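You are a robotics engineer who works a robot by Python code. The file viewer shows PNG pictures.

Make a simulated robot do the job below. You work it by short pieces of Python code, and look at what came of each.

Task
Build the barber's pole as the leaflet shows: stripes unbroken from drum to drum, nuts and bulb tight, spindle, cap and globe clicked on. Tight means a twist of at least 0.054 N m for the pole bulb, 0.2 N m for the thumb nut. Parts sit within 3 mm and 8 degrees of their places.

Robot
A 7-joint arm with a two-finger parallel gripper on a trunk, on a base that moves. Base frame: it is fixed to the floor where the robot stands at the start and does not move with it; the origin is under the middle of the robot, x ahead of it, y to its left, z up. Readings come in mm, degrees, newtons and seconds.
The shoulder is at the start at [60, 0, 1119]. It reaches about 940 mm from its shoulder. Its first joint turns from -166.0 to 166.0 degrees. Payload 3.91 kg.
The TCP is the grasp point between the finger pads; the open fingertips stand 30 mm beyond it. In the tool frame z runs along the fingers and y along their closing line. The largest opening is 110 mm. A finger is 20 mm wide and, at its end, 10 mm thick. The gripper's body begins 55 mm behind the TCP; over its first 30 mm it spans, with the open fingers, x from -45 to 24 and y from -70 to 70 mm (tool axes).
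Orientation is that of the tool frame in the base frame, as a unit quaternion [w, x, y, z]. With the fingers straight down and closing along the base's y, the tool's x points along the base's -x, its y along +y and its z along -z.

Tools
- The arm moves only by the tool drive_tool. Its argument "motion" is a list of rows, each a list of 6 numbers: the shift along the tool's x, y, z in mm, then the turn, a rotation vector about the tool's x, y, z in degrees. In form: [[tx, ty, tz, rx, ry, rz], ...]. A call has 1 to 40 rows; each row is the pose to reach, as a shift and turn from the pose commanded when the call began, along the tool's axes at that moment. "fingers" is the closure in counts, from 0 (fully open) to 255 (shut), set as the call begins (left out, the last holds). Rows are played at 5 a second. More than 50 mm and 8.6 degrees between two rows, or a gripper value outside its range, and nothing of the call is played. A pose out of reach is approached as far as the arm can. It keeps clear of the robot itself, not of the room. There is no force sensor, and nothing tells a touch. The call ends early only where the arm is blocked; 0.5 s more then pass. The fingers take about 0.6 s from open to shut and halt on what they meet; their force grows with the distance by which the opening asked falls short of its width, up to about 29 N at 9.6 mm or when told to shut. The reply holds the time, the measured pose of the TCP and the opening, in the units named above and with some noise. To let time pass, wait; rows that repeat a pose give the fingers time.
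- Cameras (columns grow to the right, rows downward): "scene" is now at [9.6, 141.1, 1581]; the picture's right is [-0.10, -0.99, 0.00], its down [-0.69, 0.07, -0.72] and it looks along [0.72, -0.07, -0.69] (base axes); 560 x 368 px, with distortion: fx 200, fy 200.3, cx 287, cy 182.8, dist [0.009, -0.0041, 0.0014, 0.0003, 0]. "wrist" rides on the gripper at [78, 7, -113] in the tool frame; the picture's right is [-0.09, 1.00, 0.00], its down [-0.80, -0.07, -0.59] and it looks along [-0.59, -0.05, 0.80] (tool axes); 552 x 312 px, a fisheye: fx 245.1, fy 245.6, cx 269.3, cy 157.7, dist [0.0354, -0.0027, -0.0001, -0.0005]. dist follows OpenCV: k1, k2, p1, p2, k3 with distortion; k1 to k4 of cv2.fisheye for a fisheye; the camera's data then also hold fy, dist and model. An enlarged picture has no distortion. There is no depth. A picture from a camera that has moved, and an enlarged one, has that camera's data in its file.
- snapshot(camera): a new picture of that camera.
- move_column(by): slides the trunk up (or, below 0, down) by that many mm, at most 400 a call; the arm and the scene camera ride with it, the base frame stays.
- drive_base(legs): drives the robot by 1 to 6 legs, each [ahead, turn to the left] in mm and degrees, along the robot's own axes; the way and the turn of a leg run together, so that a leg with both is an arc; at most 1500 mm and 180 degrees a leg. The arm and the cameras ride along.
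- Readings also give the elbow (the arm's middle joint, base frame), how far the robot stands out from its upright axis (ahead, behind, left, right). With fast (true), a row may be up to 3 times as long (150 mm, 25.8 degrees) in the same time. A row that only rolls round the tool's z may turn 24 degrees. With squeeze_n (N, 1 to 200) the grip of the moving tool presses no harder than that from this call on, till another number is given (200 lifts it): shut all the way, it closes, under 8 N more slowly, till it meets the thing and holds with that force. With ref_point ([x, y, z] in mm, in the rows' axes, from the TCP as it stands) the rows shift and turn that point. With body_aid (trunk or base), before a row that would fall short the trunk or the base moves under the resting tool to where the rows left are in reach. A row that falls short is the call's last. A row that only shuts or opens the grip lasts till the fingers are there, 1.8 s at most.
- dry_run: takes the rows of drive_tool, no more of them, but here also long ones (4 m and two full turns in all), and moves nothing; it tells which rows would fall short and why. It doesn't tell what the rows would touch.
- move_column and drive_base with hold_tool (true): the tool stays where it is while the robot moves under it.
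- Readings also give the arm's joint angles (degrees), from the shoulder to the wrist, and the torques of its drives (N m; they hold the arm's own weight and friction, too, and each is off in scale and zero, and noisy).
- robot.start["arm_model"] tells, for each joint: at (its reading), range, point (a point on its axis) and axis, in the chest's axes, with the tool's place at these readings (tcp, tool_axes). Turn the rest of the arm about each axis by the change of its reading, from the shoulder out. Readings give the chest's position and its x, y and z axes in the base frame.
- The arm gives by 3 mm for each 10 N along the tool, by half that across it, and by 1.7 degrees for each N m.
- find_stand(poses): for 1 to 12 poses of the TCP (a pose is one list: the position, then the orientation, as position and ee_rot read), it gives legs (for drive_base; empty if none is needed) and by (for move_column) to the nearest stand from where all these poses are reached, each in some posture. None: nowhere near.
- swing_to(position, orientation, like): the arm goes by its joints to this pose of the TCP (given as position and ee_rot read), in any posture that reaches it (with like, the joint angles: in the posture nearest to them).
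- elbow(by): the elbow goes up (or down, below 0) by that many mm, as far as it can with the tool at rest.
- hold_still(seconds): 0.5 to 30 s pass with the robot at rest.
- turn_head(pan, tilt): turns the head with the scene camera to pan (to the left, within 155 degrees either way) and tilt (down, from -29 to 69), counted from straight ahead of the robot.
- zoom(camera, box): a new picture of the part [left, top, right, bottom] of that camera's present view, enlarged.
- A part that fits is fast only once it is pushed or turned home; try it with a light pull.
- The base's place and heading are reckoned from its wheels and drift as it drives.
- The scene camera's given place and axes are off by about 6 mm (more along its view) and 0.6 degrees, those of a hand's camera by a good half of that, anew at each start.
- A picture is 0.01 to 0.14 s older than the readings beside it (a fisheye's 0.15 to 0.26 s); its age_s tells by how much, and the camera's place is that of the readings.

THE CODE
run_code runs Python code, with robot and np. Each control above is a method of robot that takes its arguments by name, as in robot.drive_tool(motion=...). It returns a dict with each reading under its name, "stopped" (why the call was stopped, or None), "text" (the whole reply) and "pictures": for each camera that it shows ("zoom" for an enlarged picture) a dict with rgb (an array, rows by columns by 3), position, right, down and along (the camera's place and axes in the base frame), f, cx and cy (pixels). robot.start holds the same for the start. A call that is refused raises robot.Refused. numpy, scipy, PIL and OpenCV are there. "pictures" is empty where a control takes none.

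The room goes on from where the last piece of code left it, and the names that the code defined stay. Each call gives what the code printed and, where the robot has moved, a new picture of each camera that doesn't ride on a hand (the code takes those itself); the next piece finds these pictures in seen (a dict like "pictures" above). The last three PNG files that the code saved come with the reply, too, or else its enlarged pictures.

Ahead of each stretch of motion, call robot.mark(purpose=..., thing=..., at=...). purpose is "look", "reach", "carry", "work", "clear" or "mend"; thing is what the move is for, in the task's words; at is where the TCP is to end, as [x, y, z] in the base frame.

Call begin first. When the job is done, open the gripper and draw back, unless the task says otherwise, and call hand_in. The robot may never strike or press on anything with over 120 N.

Request:
begin()

```text
The code runs in /workdir/runs/start0.
t: 0.0
position: [442.2, -176.9, 1156.4]
ee_rot: [0.0, 0.0, 1.0, 0.0]
grip_width: 110.0
joint angles: [9.1, 8.8, -17.6, 109.0, 3.0, 62.6, -27.8]
joint torques: [-0.67, -12.51, 0.18, -8.52, 0.06, -0.02, 0.03]
elbow: [150.1, -25.9, 1487.7]
trunk travel left (down, up): [-564.0, 46.0]
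robot x, y, heading: [2.1, -2.2, -0.0]
stands out: [497.0, 250.0, 258.0, 258.0]
chest position: [-0.4, -1.2, 1120.2]
chest axes: [[1.0, 0.0, 0.0], [0.0, 1.0, 0.0], [0.0, 0.0, 1.0]]
head pan, tilt: [-5.9, 43.8]
at 0 s; pictures: scene
```

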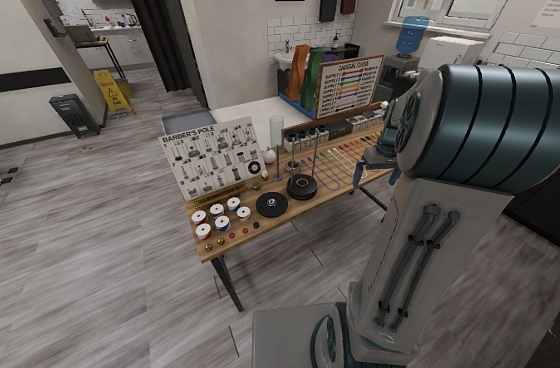

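```python
from PIL import Image
import os
print(os.getcwd())
print({k:v for k,v in robot.start.items() if k not in ('pictures',)})
def save(p,name,scale=1):
    im=Image.fromarray(p['rgb'])
    if scale!=1: im=im.resize((int(im.width*scale),int(im.height*scale)),Image.LANCZOS)
    im.save(name)
z1=robot.zoom(camera='scene',box=[160,110,280,210])['pictures']['zoom']
print({k:(v if k!='rgb' else v.shape) for k,v in z1.items()})
save(z1,'z1.png',2)
z2=robot.zoom(camera='scene',box=[180,180,280,260])['pictures']['zoom']
save(z2,'z2.png',2)
z3=robot.zoom(camera='scene',box=[235,110,345,225])['pictures']['zoom']
save(z3,'z3.png',2)
```

```text
/workdir/runs/start0
{'stopped': None, 'text': 't: 0.0\nposition: [442.2, -176.9, 1156.4]\nee_rot: [0.0, 0.0, 1.0, 0.0]\ngrip_width: 110.0\njoint angles: [9.1, 8.8, -17.6, 109.0, 3.0, 62.6, -27.8]\njoint torques: [-0.67, -12.51, 0.18, -8.52, 0.06, -0.02, 0.03]\nelbow: [150.1, -25.9, 1487.7]\ntrunk travel left (down, up): [-564.0, 46.0]\nrobot x, y, heading: [2.1, -2.2, -0.0]\nstands out: [497.0, 250.0, 258.0, 258.0]\nchest position: [-0.4, -1.2, 1120.2]\nchest axes: [[1.0, 0.0, 0.0], [0.0, 1.0, 0.0], [0.0, 0.0, 1.0]]\nhead pan, tilt: [-5.9, 43.8]', 't': 0.0, 'position': [442.2, -176.9, 1156.4], 'ee_rot': [0.0, 0.0, 1.0, 0.0], 'grip_width': 110.0, 'joint angles': [9.1, 8.8, -17.6, 109.0, 3.0, 62.6, -27.8], 'joint torques': [-0.67, -12.51, 0.18, -8.52, 0.06, -0.02, 0.03], 'elbow': [150.1, -25.9, 1487.7], 'trunk travel left (down, up)': [-564.0, 46.0], 'robot x, y, heading': [2.1, -2.2, -0.0], 'stands out': [497.0, 250.0, 258.0, 258.0], 'chest position': [-0.4, -1.2, 1120.2], 'chest axes': [[1.0, 0.0, 0.0], [0.0, 1.0, 0.0], [0.0, 0.0, 1.0]], 'head pan, tilt': [-5.9, 43.8], 'arm_model': {'at': [9.12, 8.79, -17.56, 109.0, 2.98, 62.65, -27.85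], 'range': [[-164.0, 164.0], [-84.0, 118.0], [-147.0, 147.0], [2.0, 147.0], [-164.0, 164.0], [-115.0, 115.0], [-172.0, 172.0]], 'point': [[60.0, 0.0, -159.9], [60.0, 0.0, 0.1], [77.2, -2.8, 112.7], [150.7, -26.1, 370.1], [254.9, -79.0, 352.2], [441.8, -177.7, 242.8], [441.8, -177.7, 172.8]], 'axis': [[0.0, 0.0, -1.0], [0.1584, 0.9874, 0.0], [0.1509, -0.0242, 0.9882], [0.4454, 0.8941, -0.0461], [0.7853, -0.4149, -0.4595], [0.4672, 0.8842, 0.0001], [0.0, 0.0001, -1.0]], 'slides': [False, False, False, False, False, False, False], 'tcp': [441.8, -177.7, 37.8], 'tool_axes': [[-1.0, 0.0, 0.0], [0.0, 1.0, 0.0001], [0.0, 0.0001, -1.0]]}}
{'position': array([   9.6,  141.1, 1581. ]), 'right': array([-0.1034, -0.9946,  0.    ]), 'down': array([-0.6883,  0.0715, -0.7219]), 'along': array([ 0.718 , -0.0747, -0.692 ]), 'f': 739.7, 'cx': 527.1, 'cy': 268.8, 'age_s': 0.036, 'rgb': (369, 560, 3)}
at 0 s; pictures: z1.png, z2.png, z3.png
```

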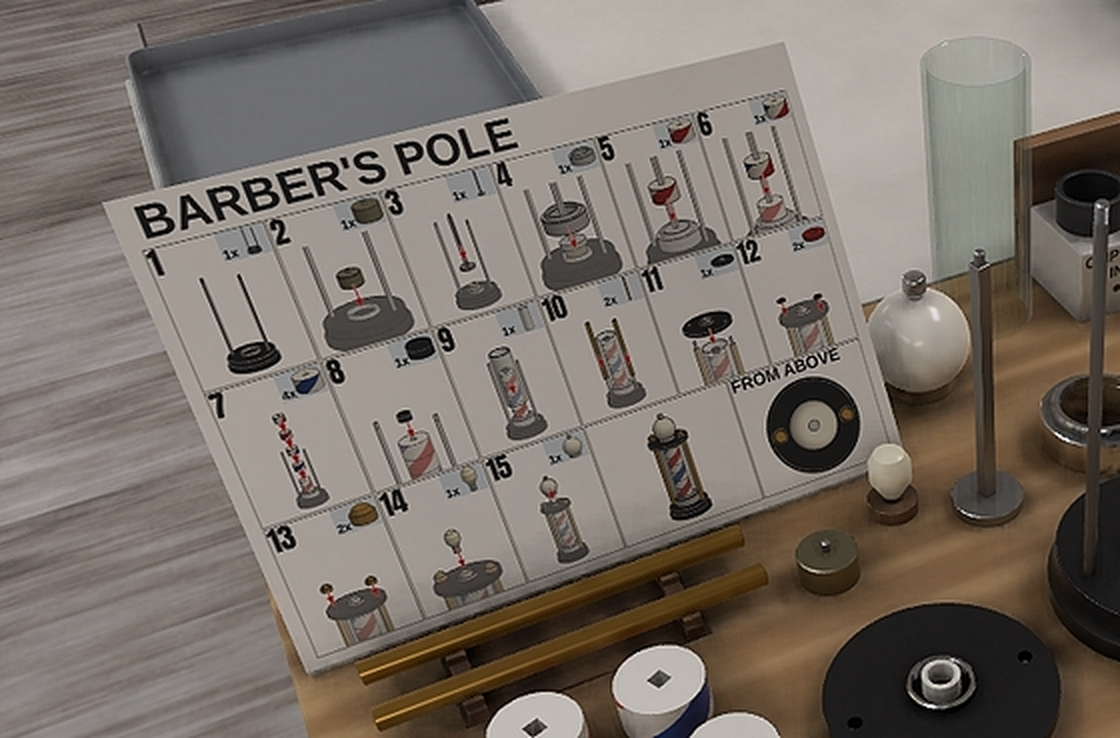

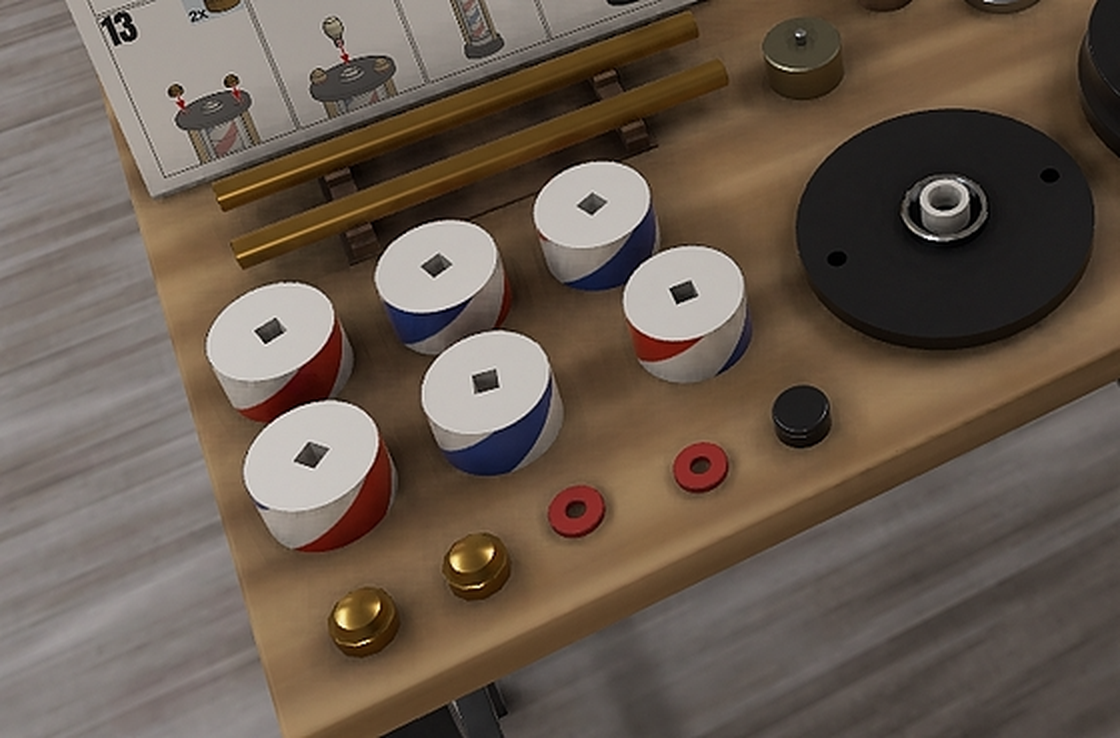

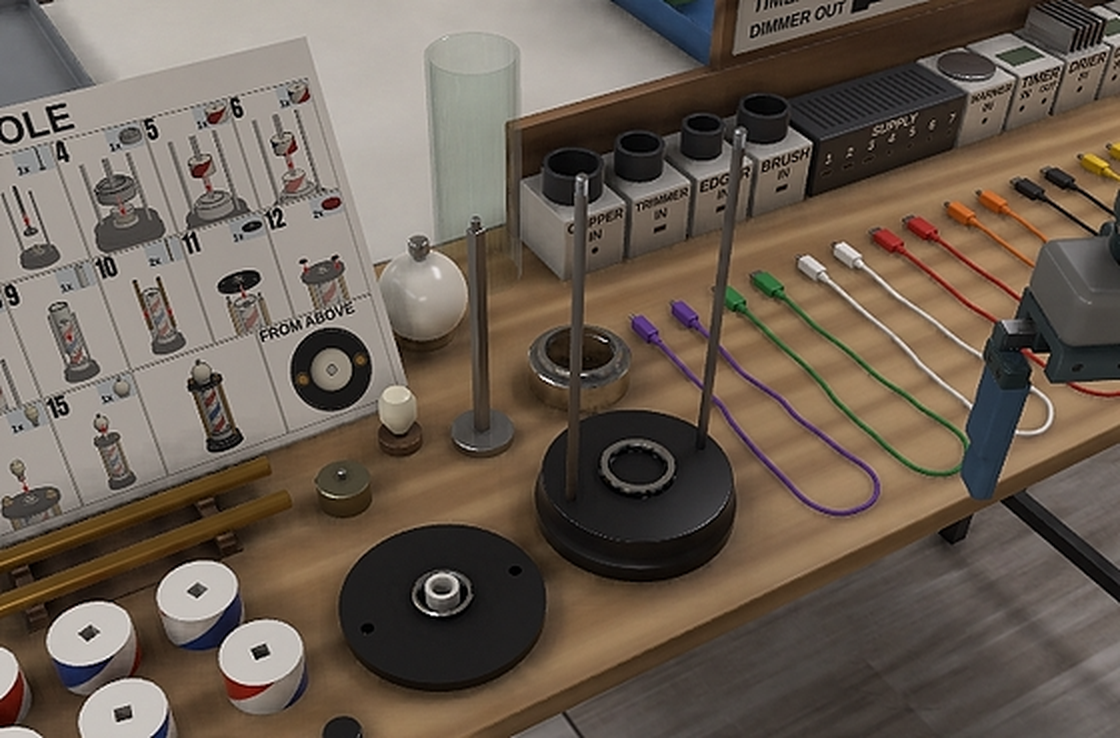

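```python
def zs(box,name,scale=2,cam='scene'):
    z=robot.zoom(camera=cam,box=box)['pictures']['zoom']
    save(z,name,scale)
    print(name,z['rgb'].shape,z['f'],z['cx'],z['cy'])
    return z
a=zs([160,125,215,170],'z1.png',2.5)
b=zs([205,115,260,160],'z2.png',2.5)
c=zs([175,155,265,205],'z3.png',2.5)
```

```text
z1.png (369, 560, 3) 1643.1 1096.0 474.5
z2.png (369, 560, 3) 1643.1 727.7 556.2
z3.png (369, 560, 3) 1246.5 696.8 202.0
at 0 s; pictures: z1.png, z2.png, z3.png
```

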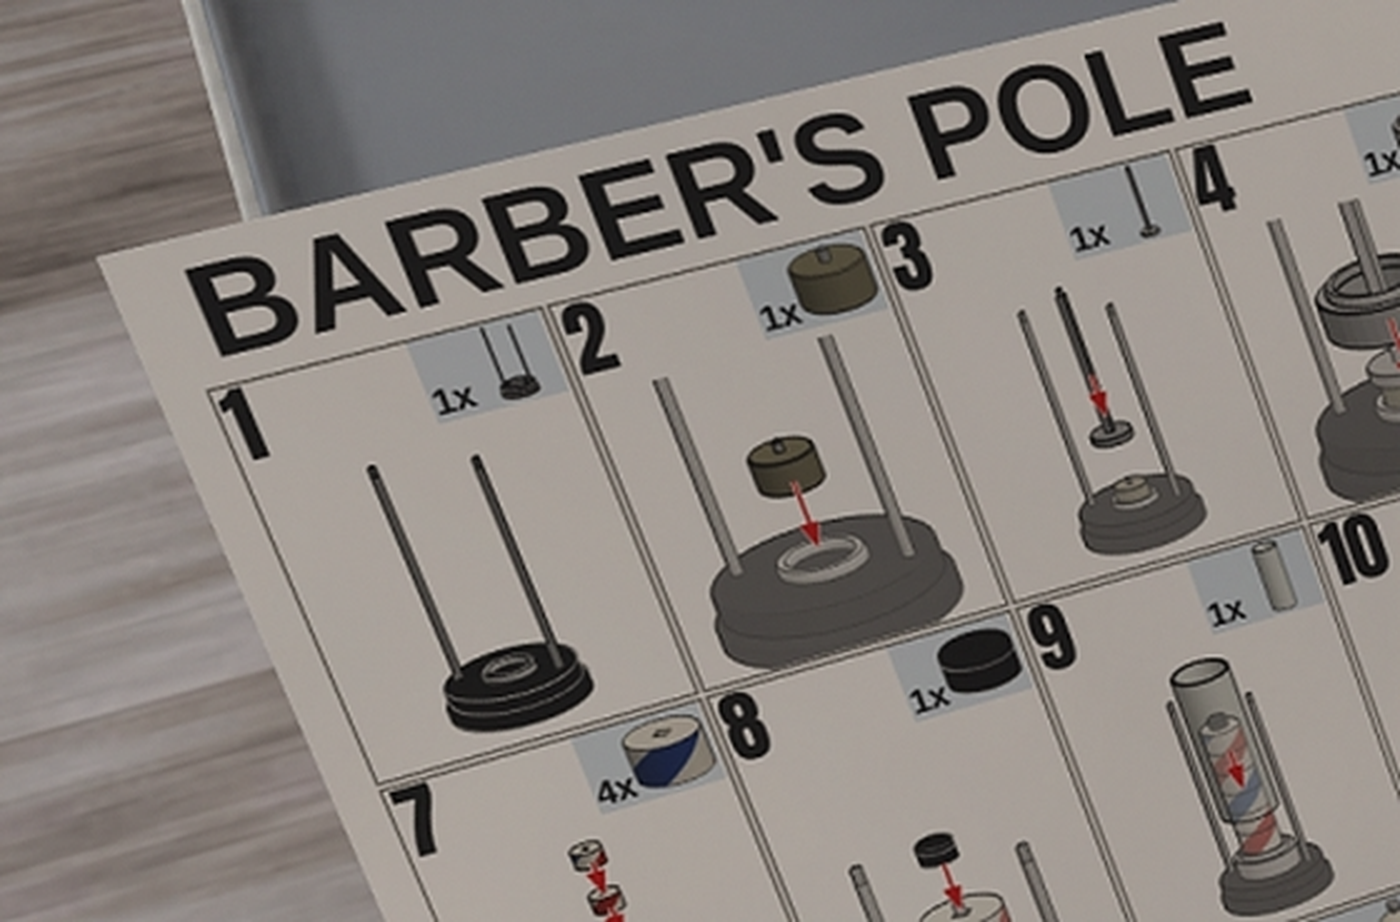

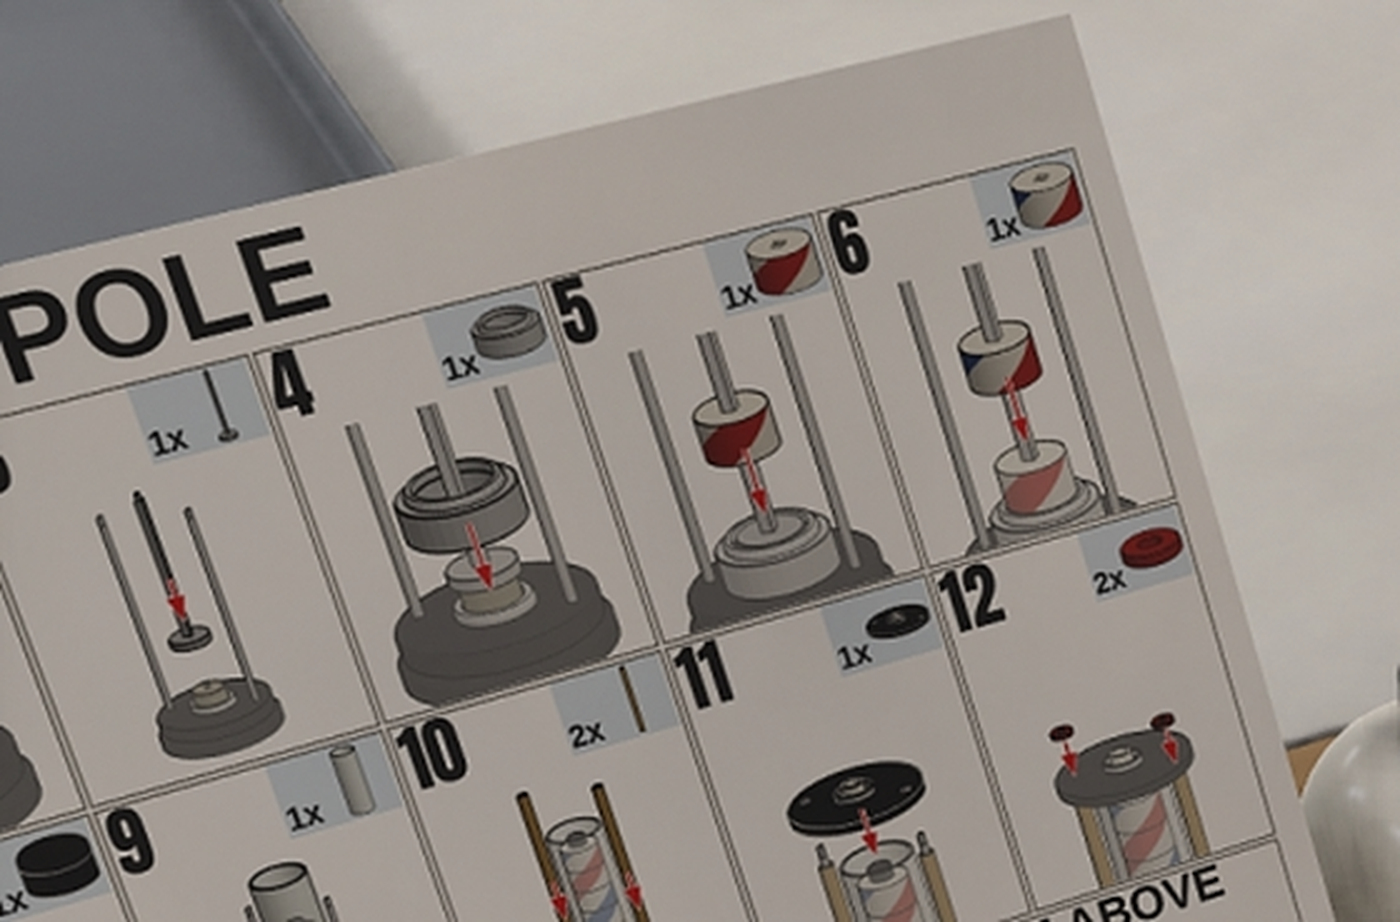

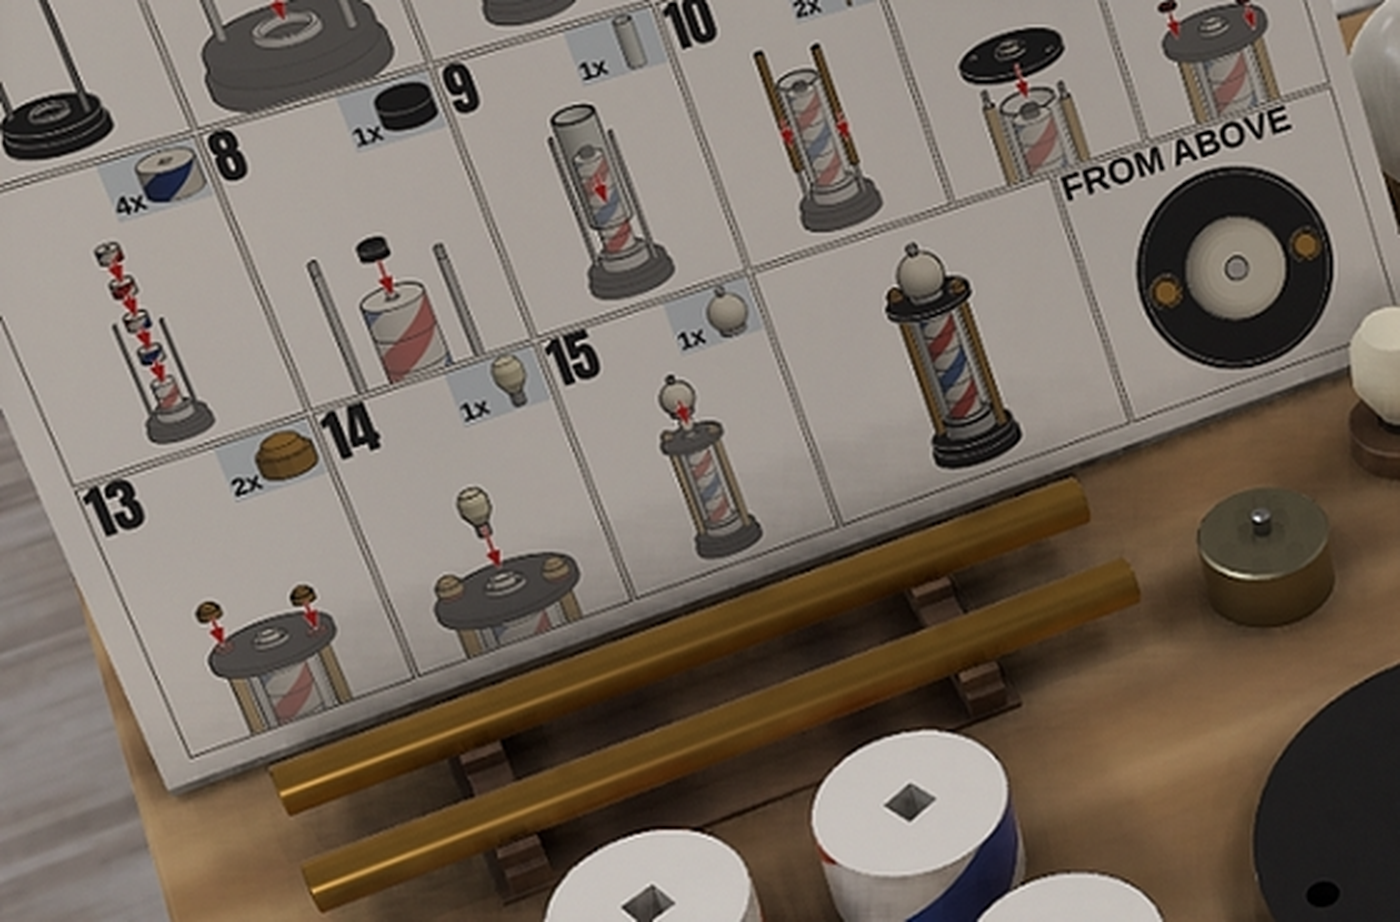

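```python
import time
r=robot.snapshot(camera='wrist')
w0=r['pictures']['wrist']
print({k:(v if k!='rgb' else v.shape) for k,v in w0.items()})
save(w0,'w.png',2)
s0=robot.snapshot(camera='scene')['pictures']['scene']
print({k:(v if k!='rgb' else v.shape) for k,v in s0.items()})
save(s0,'s.png',2.5)
print(r['text'])
```

```text
{'position': array([ 364.6, -170.6, 1270. ]), 'right': array([ 8.730e-02,  9.962e-01, -1.000e-04]), 'down': array([ 0.8009, -0.0701,  0.5947]), 'along': array([ 0.5925, -0.0521, -0.8039]), 'f': 245.1, 'cx': 269.3, 'cy': 157.7, 'fy': 245.6, 'dist': array([ 0.0354, -0.0027, -0.0001, -0.0005]), 'model': 'fisheye', 'age_s': 0.192, 'rgb': (312, 552, 3)}
{'position': array([   9.6,  141.1, 1581. ]), 'right': array([-0.1034, -0.9946,  0.    ]), 'down': array([-0.6883,  0.0715, -0.7219]), 'along': array([ 0.718 , -0.0747, -0.692 ]), 'f': 200.0, 'cx': 287.0, 'cy': 182.8, 'fy': 200.3, 'dist': array([ 0.009 , -0.0041,  0.0014,  0.0003,  0.    ]), 'model': 'radial', 'age_s': 0.036, 'rgb': (368, 560, 3)}
taken
at 0 s; pictures: w.png, s.png
```

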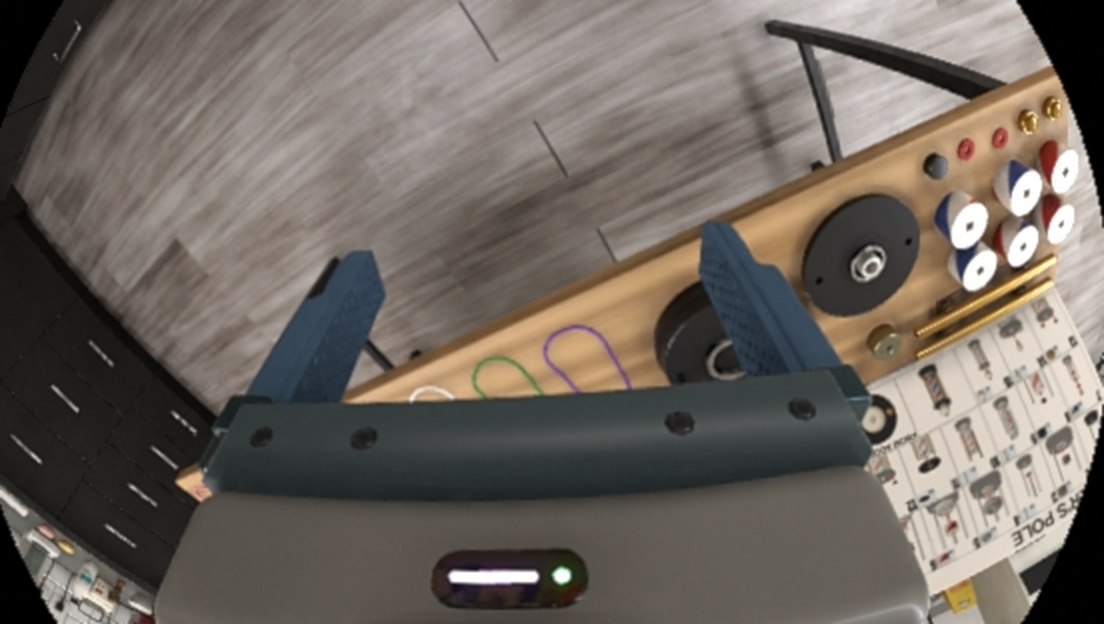

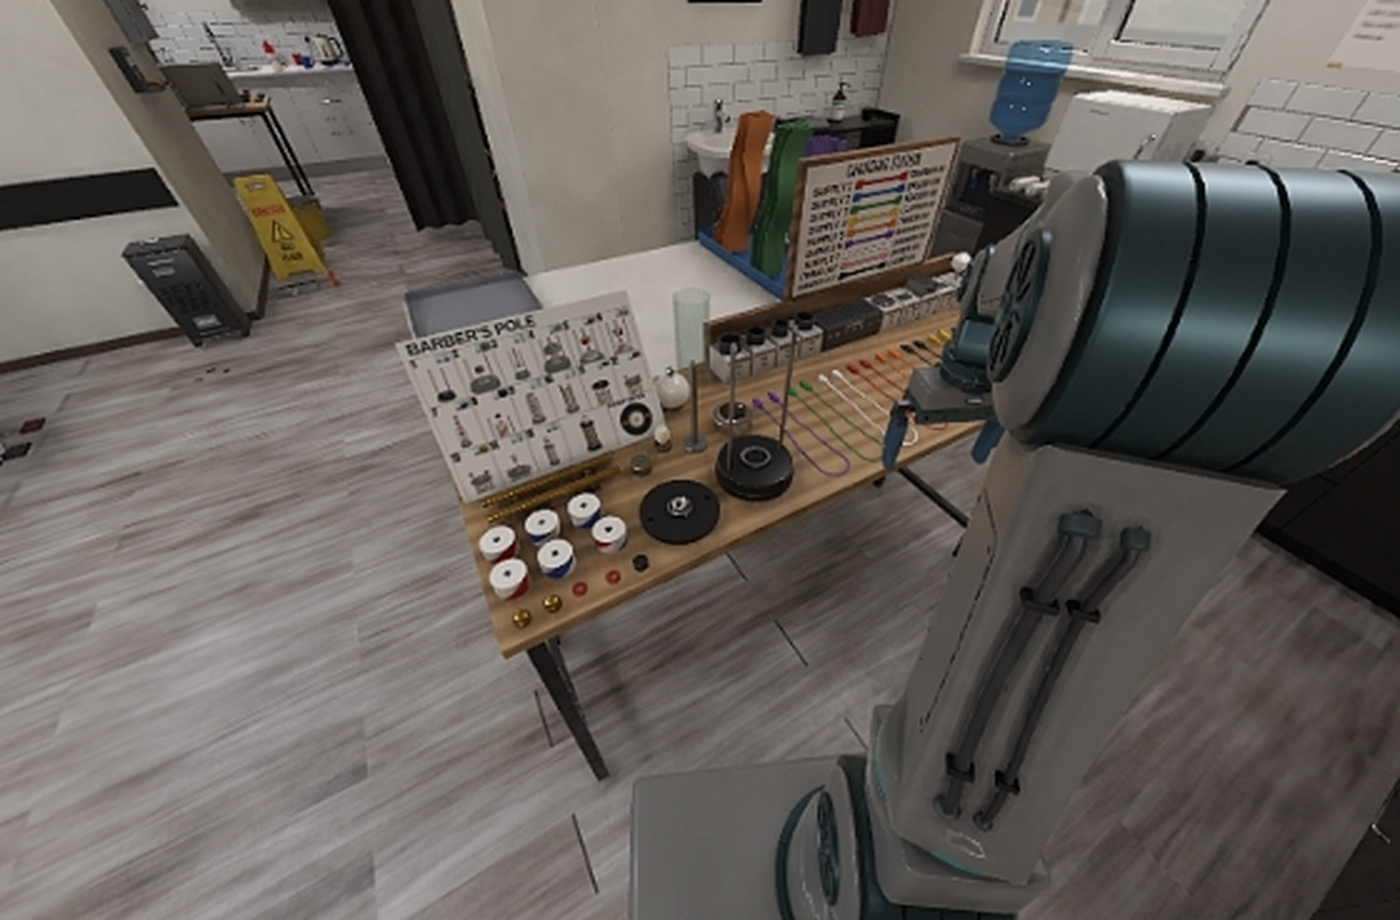

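```python
import cv2
from scipy.spatial.transform import Rotation as Rot
from scipy.optimize import least_squares
np.set_printoptions(precision=2,suppress=True,linewidth=160)
def camR(p):
    M=np.stack([p['right'],p['down'],p['along']],1).astype(float)
    u,s,vt=np.linalg.svd(M); return u@vt
def Kof(p): return np.array([[p['f'],0,p['cx']],[0,p.get('fy',p['f']),p['cy']],[0,0,1.]])
def ray_c(p,uv):
    uv=np.array(uv,float).reshape(-1,1,2)
    m=p.get('model')
    if m=='fisheye': n=cv2.fisheye.undistortPoints(uv,Kof(p),np.array(p['dist'],float))
    elif m=='radial': n=cv2.undistortPoints(uv,Kof(p),np.array(p['dist'],float))
    else: n=(uv-[p['cx'],p['cy']])/p['f']
    n=n.reshape(-1,2); d=np.c_[n,np.ones(len(n))]
    return d/np.linalg.norm(d,axis=1,keepdims=True)
def ray(p,uv):
    d=ray_c(p,uv)@camR(p).T
    return d[0] if np.ndim(uv)==1 else d
def proj(p,X):
    X=np.array(X,float); one=X.ndim==1
    c=(X.reshape(-1,3)-p['position'])@camR(p)
    m=p.get('model')
    if m=='fisheye':
        r=np.hypot(c[:,0],c[:,1]); th=np.arctan2(r,c[:,2]); k=p['dist']
        td=th*(1+k[0]*th**2+k[1]*th**4+k[2]*th**6+k[3]*th**8); s=td/np.maximum(r,1e-9)
        uv=np.c_[p['f']*c[:,0]*s+p['cx'],p['fy']*c[:,1]*s+p['cy']]
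    elif m=='radial':
        uv=cv2.projectPoints(c.reshape(-1,1,3),np.zeros(3),np.zeros(3),Kof(p),np.array(p['dist'],float))[0].reshape(-1,2)
    else: uv=c[:,:2]/c[:,2:]*p['f']+[p['cx'],p['cy']]
    return uv[0] if one else uv
def onz(p,uv,z):
    d=ray(p,uv); t=(z-p['position'][2])/d[...,2]
    return p['position']+d*np.expand_dims(t,-1)
def tri(obs):
    A=np.zeros((3,3));b=np.zeros(3)
    for p,uv in obs:
        d=ray(p,uv);M=np.eye(3)-np.outer(d,d);A+=M;b+=M@p['position']
    X=np.linalg.solve(A,b)
    e=[np.linalg.norm(np.cross(X-p['position'],ray(p,uv))) for p,uv in obs]
    return X,np.array(e)
def px(u,v,s): return [(u+.5)/s-.5,(v+.5)/s-.5]
wz=zs([390,25,545,185],'z1.png',2.5,'wrist')
print({k:(v if k!='rgb' else v.shape) for k,v in wz.items()})
```

```text
z1.png (552, 552, 3) 236.6 44.4 507.3
{'position': array([ 364.6, -170.6, 1270. ]), 'right': array([ 0.09,  1.  , -0.  ]), 'down': array([ 0.8 , -0.07,  0.59]), 'along': array([ 0.59, -0.05, -0.8 ]), 'f': 236.6, 'cx': 44.4, 'cy': 507.3, 'age_s': 0.192, 'rgb': (552, 552, 3)}
at 0 s; pictures: z1.png
```

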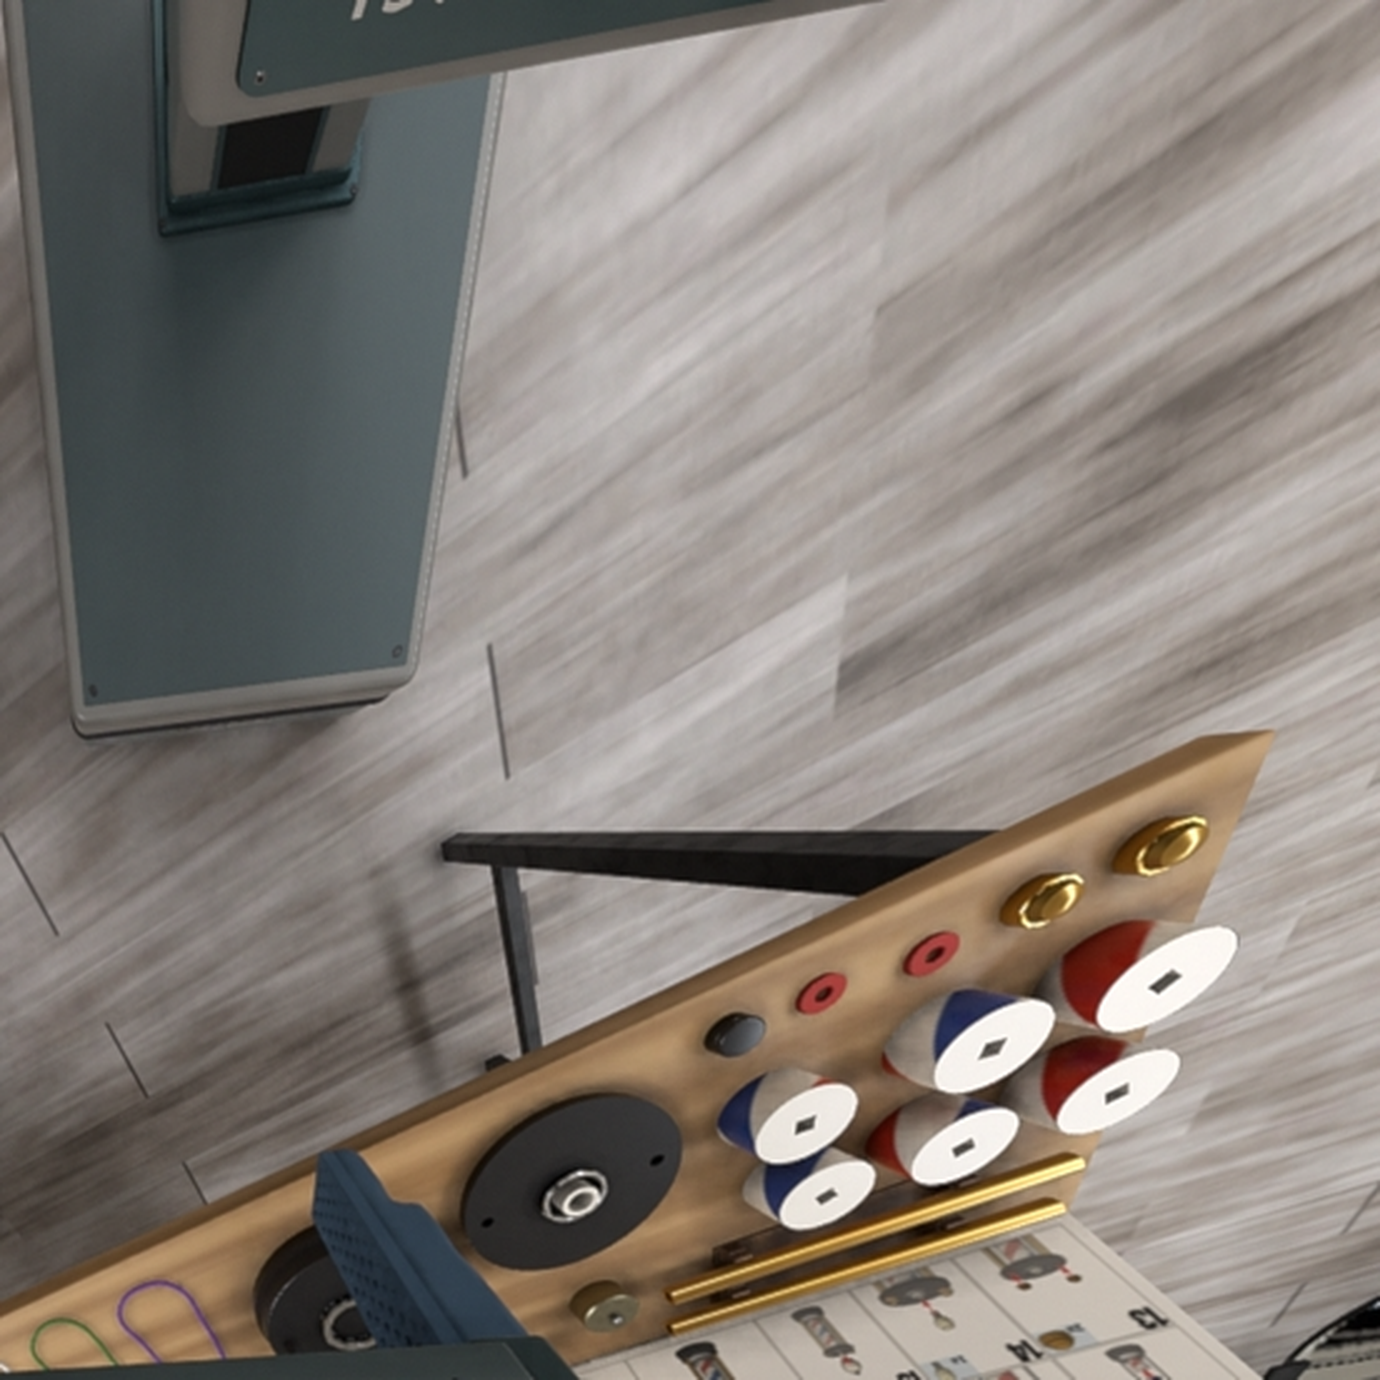

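```python
pairs={'w1':((576,509),(933,953)),'w2':((701,465),(822,993)),'hL':((837,259),(657,1160)),'hR':((1049,175),(488,1222)),
'dFL':((311,455),(1165,981)),'dFM':((485,381),(992,1048)),'dFR':((682,292),(806,1125)),'dBL':((270,330),(1117,1093)),'dBM':((436,265),(964,1146)),'dBR':((592,203),(826,1196)),'motor':((800,35),(618,1319)),'sock':((945,192),(580,1197))}
P0={}
for k,(a_,b_) in pairs.items():
    X,e=tri([(z2,px(*a_,2)),(wz,px(*b_,2.5))]); P0[k]=X; print(k,X,e)
print(np.linalg.norm(P0['hL']-P0['hR']))
zt=P0['w1'][2]-4
print('corner',onz(wz,px(1275,731,2.5),zt), onz(s0,px(503,650,2.5),zt), onz(s0,px(985,420,2.5),zt))
for k,uv,h in [('base',(638,466),40),('rodL',(571,497),35),('rodR',(702,447),35),('spindle',(483,430),8),('bulb',(400,437),10),('collar',(580,350),35),('globe',(423,335),5)]:
    print(k,onz(z3,px(*uv,2),zt+h))
```

```text
w1 [466.94 317.23 870.63] [0.65 0.65]
w2 [484.33 264.26 870.51] [0.22 0.22]
hL [587.31 202.58 881.77] [0.48 0.48]
hR [629.66  96.03 882.95] [0.54 0.54]
dFL [486.69 425.49 899.31] [0.8 0.8]
dFM [518.16 356.43 899.18] [0.67 0.67]
dFR [559.88 272.37 899.44] [0.03 0.03]
dBL [554.93 456.32 900.71] [1.09 1.09]
dBM [585.46 387.12 900.69] [1.11 1.11]
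dBR [617.46 318.16 900.55] [0.55 0.55]
motor [725.3  219.29 900.31] [0.19 0.19]
sock [607.08 147.85 897.55] [2.41 2.41]
114.65905948050235
corner [375.32 420.39 866.63] [378.13 421.21 866.63] [ 810.98 -541.87  866.63]
base [703.57  -5.   906.63]
rodL [680.8   48.88 901.63]
rodR [724.7  -58.87 901.63]
spindle [791.81 107.58 874.63]
bulb [788.1  175.29 876.63]
collar [853.89  20.29 901.63]
globe [926.91 151.77 871.63]
at 0 s; pictures: none, as the robot has not moved
```

```python
za=zs([255,105,335,165],'z1.png',2.5)
zb=zs([240,150,330,210],'z2.png',2.5)
zc=zs([340,90,420,200],'z3.png',2.5)
```

```text
z1.png (369, 560, 3) 1230.1 230.7 478.0
z2.png (369, 560, 3) 1233.4 292.1 201.9
z3.png (369, 560, 3) 672.2 -31.8 311.3
at 0 s; pictures: z1.png, z2.png, z3.png
```

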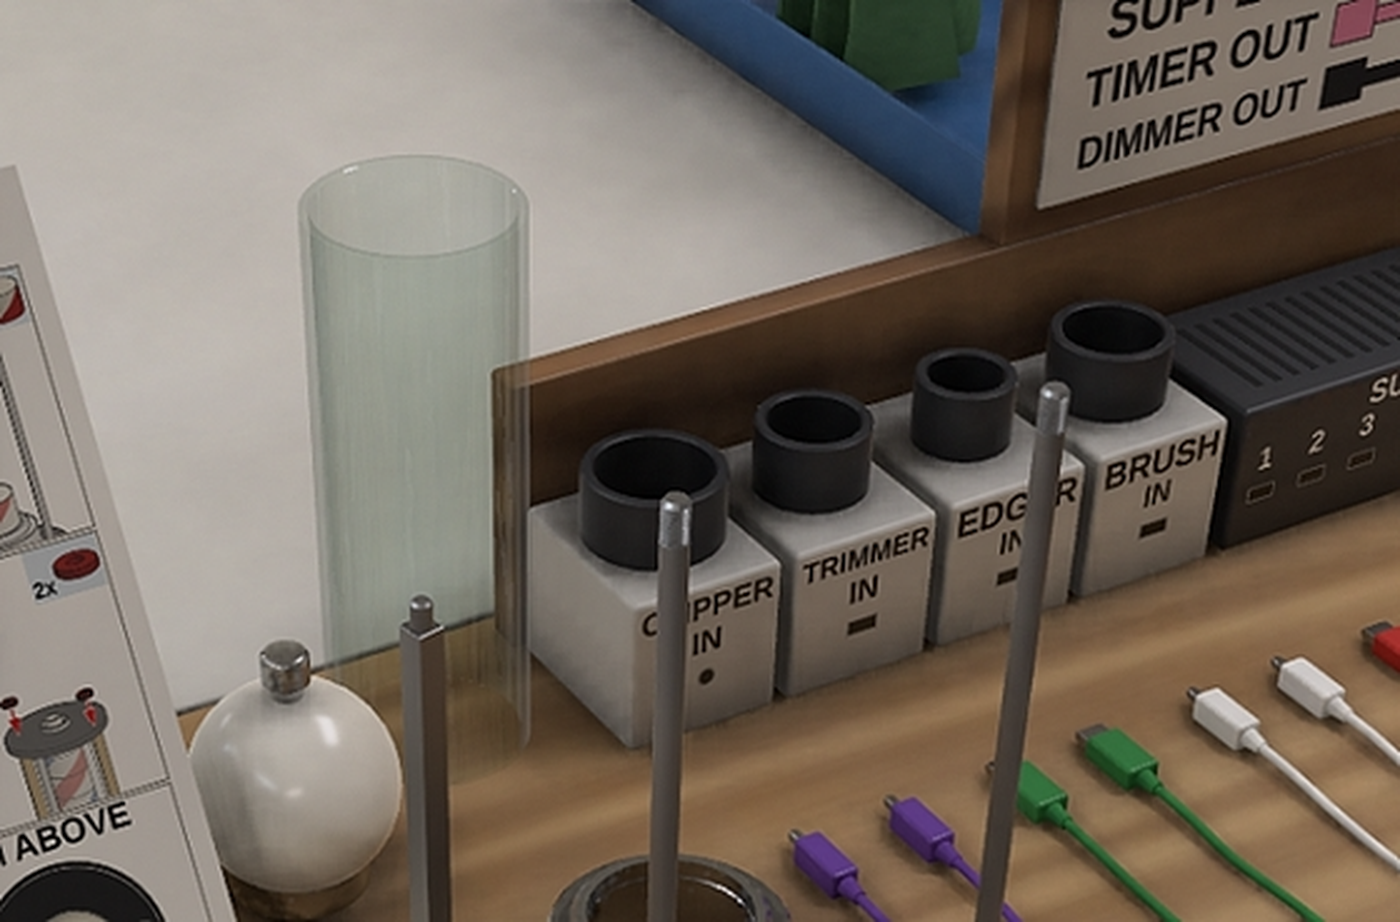

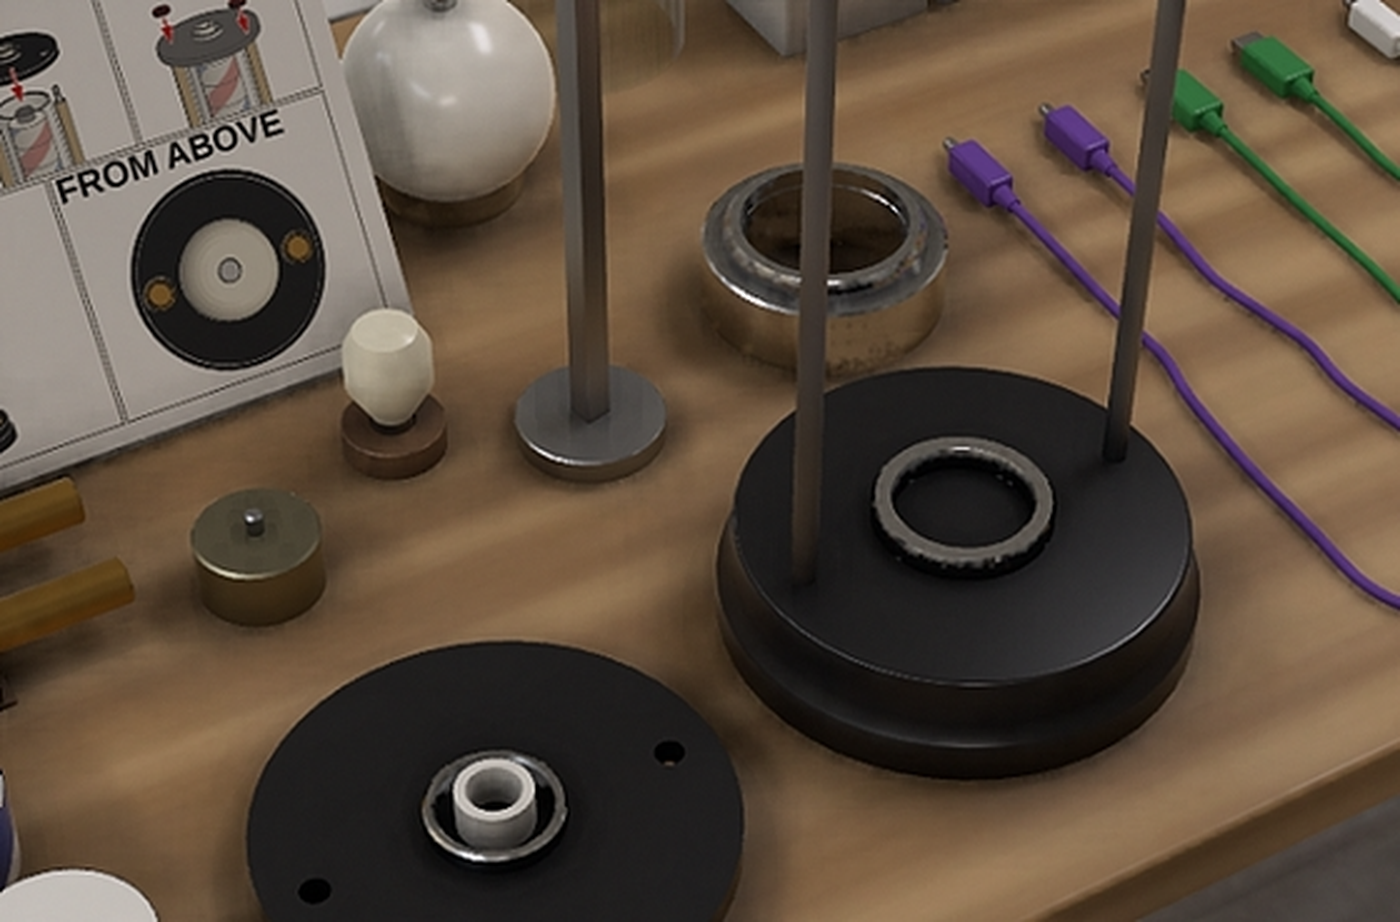

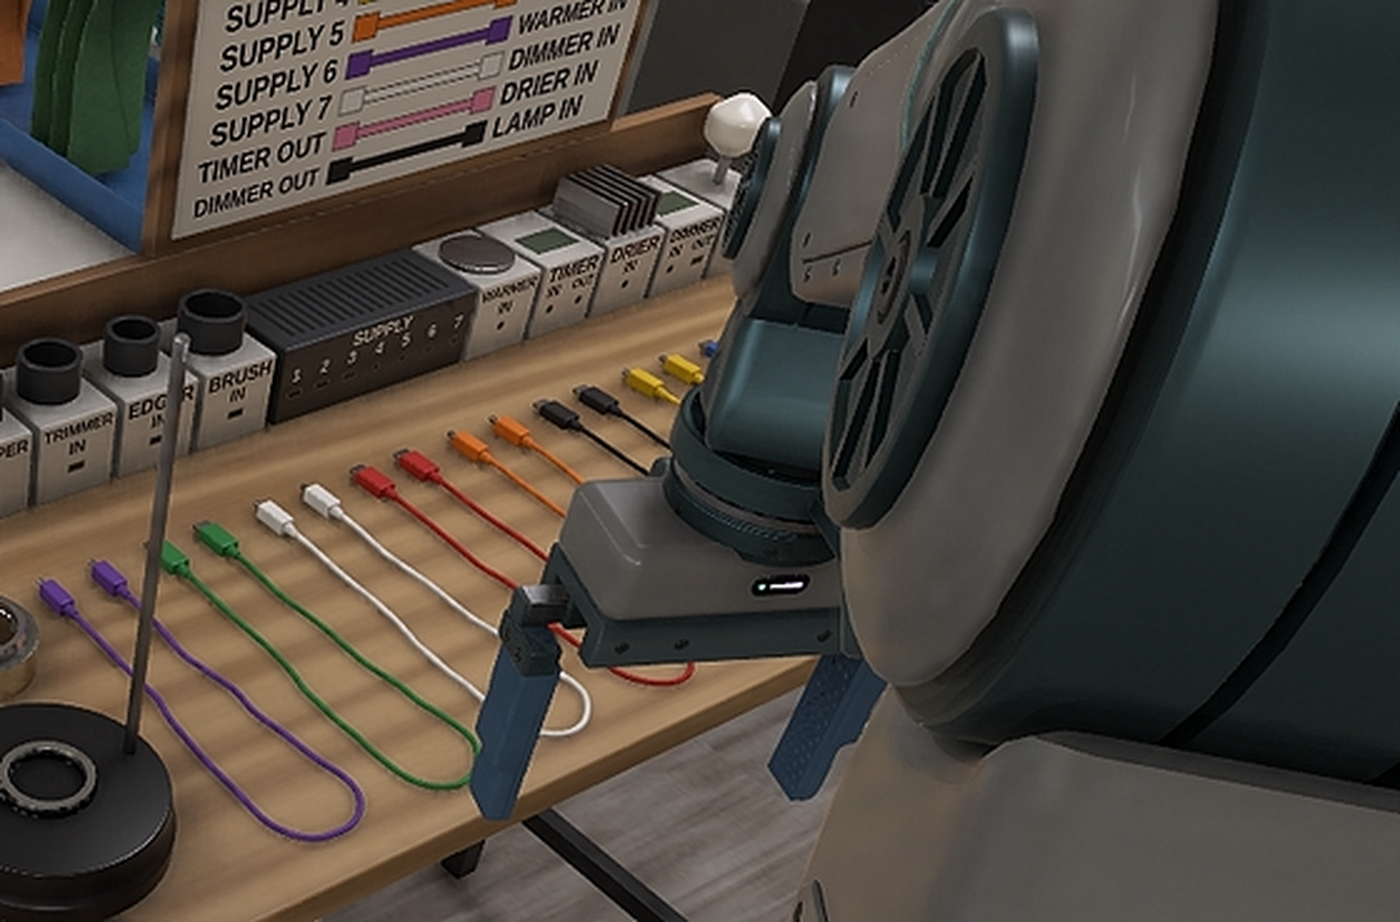

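```python
def vert(p,uv,xy):
    d=ray(p,uv); o=p['position']; t=np.dot(np.array(xy[:2])-o[:2],d[:2])/np.dot(d[:2],d[:2]); X=o+t*d
    return X, np.linalg.norm(X[:2]-np.array(xy[:2]))
zt=867
def dia(p,a,b,X): return np.linalg.norm(ray(p,a)-ray(p,b))*np.linalg.norm(X-p['position'])
S=2.5
for h in (25,30,35,40):
    c=onz(zb,px(963,519,S),zt+h); print(h,c,dia(zb,px(733,520,S),px(1193,525,S),c))
cb=onz(zb,px(958,603,S),zt); print('basebottom',cb,dia(zb,px(716,580,S),px(1200,585,S),cb))
rl=onz(zb,px(803,582,S),zt+32); rr=onz(zb,px(1114,455,S),zt+32); print(rl,rr,np.linalg.norm(rl-rr))
print(vert(za,px(675,497,S),rl),vert(za,px(1055,387,S),rr))
sp=onz(zb,px(590,415,S),zt+8); print('spindle',sp,dia(zb,px(515,420,S),px(667,420,S),sp),vert(za,px(421,600,S),sp))
co=onz(zb,px(825,235,S),zt+28); print('collar',co,dia(zb,px(701,240,S),px(950,240,S),co),dia(zb,px(744,220,S),px(907,220,S),co))
mo=onz(zb,px(256,535,S),zt+24); print('motor',mo,dia(zb,px(191,540,S),px(321,530,S),mo))
gl=onz(za,px(428,742,S),zt); gt=vert(za,px(414,206,S),gl); print('glass',gl,gt,dia(za,px(298,208,S),px(530,205,S),gt[0]))
gb=onz(zb,px(452,180,S),zt); gc=vert(zb,px(448,95,S),gb); print('globe',gb,gc,dia(zb,px(341,95,S),px(555,95,S),gc[0]),vert(za,px(285,652,S),gb))
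bb=onz(zb,px(395,440,S),zt); print('bulb',bb,vert(zb,px(387,330,S),bb),dia(zb,px(342,360,S),px(434,360,S),bb))
print('plate',dia(z2,px(797,230,2),px(1094,225,2),P0['sock']), 'drum',dia(z2,px(622,296,2),px(746,290,2),P0['dFR']))
for a_,b_ in [((237,255),(673,1297)),((722,74),(1080,1164))]: pass
print(tri([(z2,px(237,255,2)),(wz,px(1080,1164,2.5))]),tri([(z2,px(722,74,2)),(wz,px(671,1297,2.5))]))
print(tri([(z2,px(220,197,2)),(wz,px(1062,1209,2.5))]),tri([(z2,px(693,26,2)),(wz,px(673,1330,2.5))]))
```

```text
25 [710.56  -6.77 892.  ] 147.04959427560277
30 [705.47  -5.7  897.  ] 145.98247094994528
35 [700.38  -4.63 902.  ] 144.9153476242878
40 [695.3   -3.55 907.  ] 143.8482242986303
basebottom [697.44  -4.37 867.  ] 155.9252841069928
[680.66  48.76 899.  ] [727.97 -58.82 899.  ] 117.52005376233063
(array([ 680.39,   46.8 , 1174.45]), np.float64(1.9716070182040915)) (array([ 727.5 ,  -60.47, 1172.73]), np.float64(1.7154021795920553))
spindle [791.51 108.17 875.  ] 51.813991401615674 (array([ 791.44,  106.5 , 1077.04]), np.float64(1.6728968002928666))
collar [855.54  19.68 895.  ] 88.01537344590409 57.609961259663336
motor [727.68 219.32 891.  ] 41.24810263193249
glass [1015.19   96.13  867.  ] (array([1015.06,   93.42, 1091.94]), np.float64(2.7137159409612868)) 80.13650744532038
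globe [937.21 150.11 867.  ] (array([937.21, 149.13, 906.18]), np.float64(0.981875731586169)) 78.22394834320076 (array([937.21, 149.05, 964.78]), np.float64(1.0589551284620333))
bulb [794.54 175.06 867.  ] (array([794.59, 174.  , 916.31]), np.float64(1.0663241861041226)) 31.250977310751367
plate 143.50862007203693 drum 56.074476976497245
(array([608.58, 484.81, 894.82]), array([0.58, 0.58])) (array([711.01, 260.99, 891.44]), array([1.05, 1.05]))
(array([645.22, 500.37, 896.61]), array([0.63, 0.63])) (array([747.22, 277.49, 893.53]), array([1.08, 1.08]))
at 0 s; pictures: none, as the robot has not moved
```

```python
A0=np.radians(24.3)
RT=np.array([[np.cos(A0),-np.sin(A0),0],[np.sin(A0),np.cos(A0),0],[0,0,1]])
def toT(X): return np.array(X)@RT
def frT(X): return np.array(X)@RT.T
zd=zs([186,193,258,243],'z2.png',2.5)
def samp(p,X):
    uv=proj(p,X.reshape(-1,3)).astype(np.float32).reshape(X.shape[:2]+(2,))
    return cv2.remap(p['rgb'],uv[...,0],uv[...,1],cv2.INTER_CUBIC)
def unwrap(p,c,r,z0,z1,ppd=2,ppm=3):
    a=np.radians(np.arange(0,360,1/ppd)); zz=np.arange(z1,z0,-1/ppm)
    aa,zz=np.meshgrid(a+A0,zz)
    X=np.stack([c[0]+r*np.cos(aa),c[1]+r*np.sin(aa),zz],-1)
    im=samp(p,X); n=np.stack([np.cos(aa),np.sin(aa),0*aa],-1)
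    vis=((p['position']-X)*n).sum(-1)>0
    im[~vis]=(0,60,0); return im
def topview(p,c,z,half,ppm=6):
    g=np.arange(-half,half,1/ppm); vv,uu=np.meshgrid(-g,-g)
    X=frT(np.stack([uu,vv,0*uu],-1))+[c[0],c[1],z]
    return samp(p,X)
rows=[]
for k in ['dFL','dFM','dFR','dBL','dBM','dBR']:
    c=onz(z2,px(*pairs[k][0],2),899.5)
    u=unwrap(zd,c,28,862,905,2,3); t=topview(zd,c,899.5,32.25,2)
    t=cv2.resize(topview(zd,c,899.5,32,6),(u.shape[0],u.shape[0]))
    c2=onz(wz,px(*pairs[k][1],2.5),899.5)
    u2=unwrap(wz,c2,28,862,905,2,3)
    for q in (u,u2): q[:,::90]=(255,255,0)
    rows.append(np.hstack([t,u[:,120:600],u2[:,240:720]])); print(k,toT(c))
Image.fromarray(np.vstack(rows)).resize((1089*5//4,774*5//4)).save('z1.png')
```

```text
z2.png (369, 560, 3) 1479.3 759.6 -74.9
dFL [619.54 187.47 899.5 ]
dFM [619.52 111.55 899.5 ]
dFR [622.36  17.85 899.5 ]
dBL [696.13 187.55 899.5 ]
dBM [695.48 111.69 899.5 ]
dBR [695.39  35.6  899.5 ]
at 0 s; pictures: z2.png, z1.png
```

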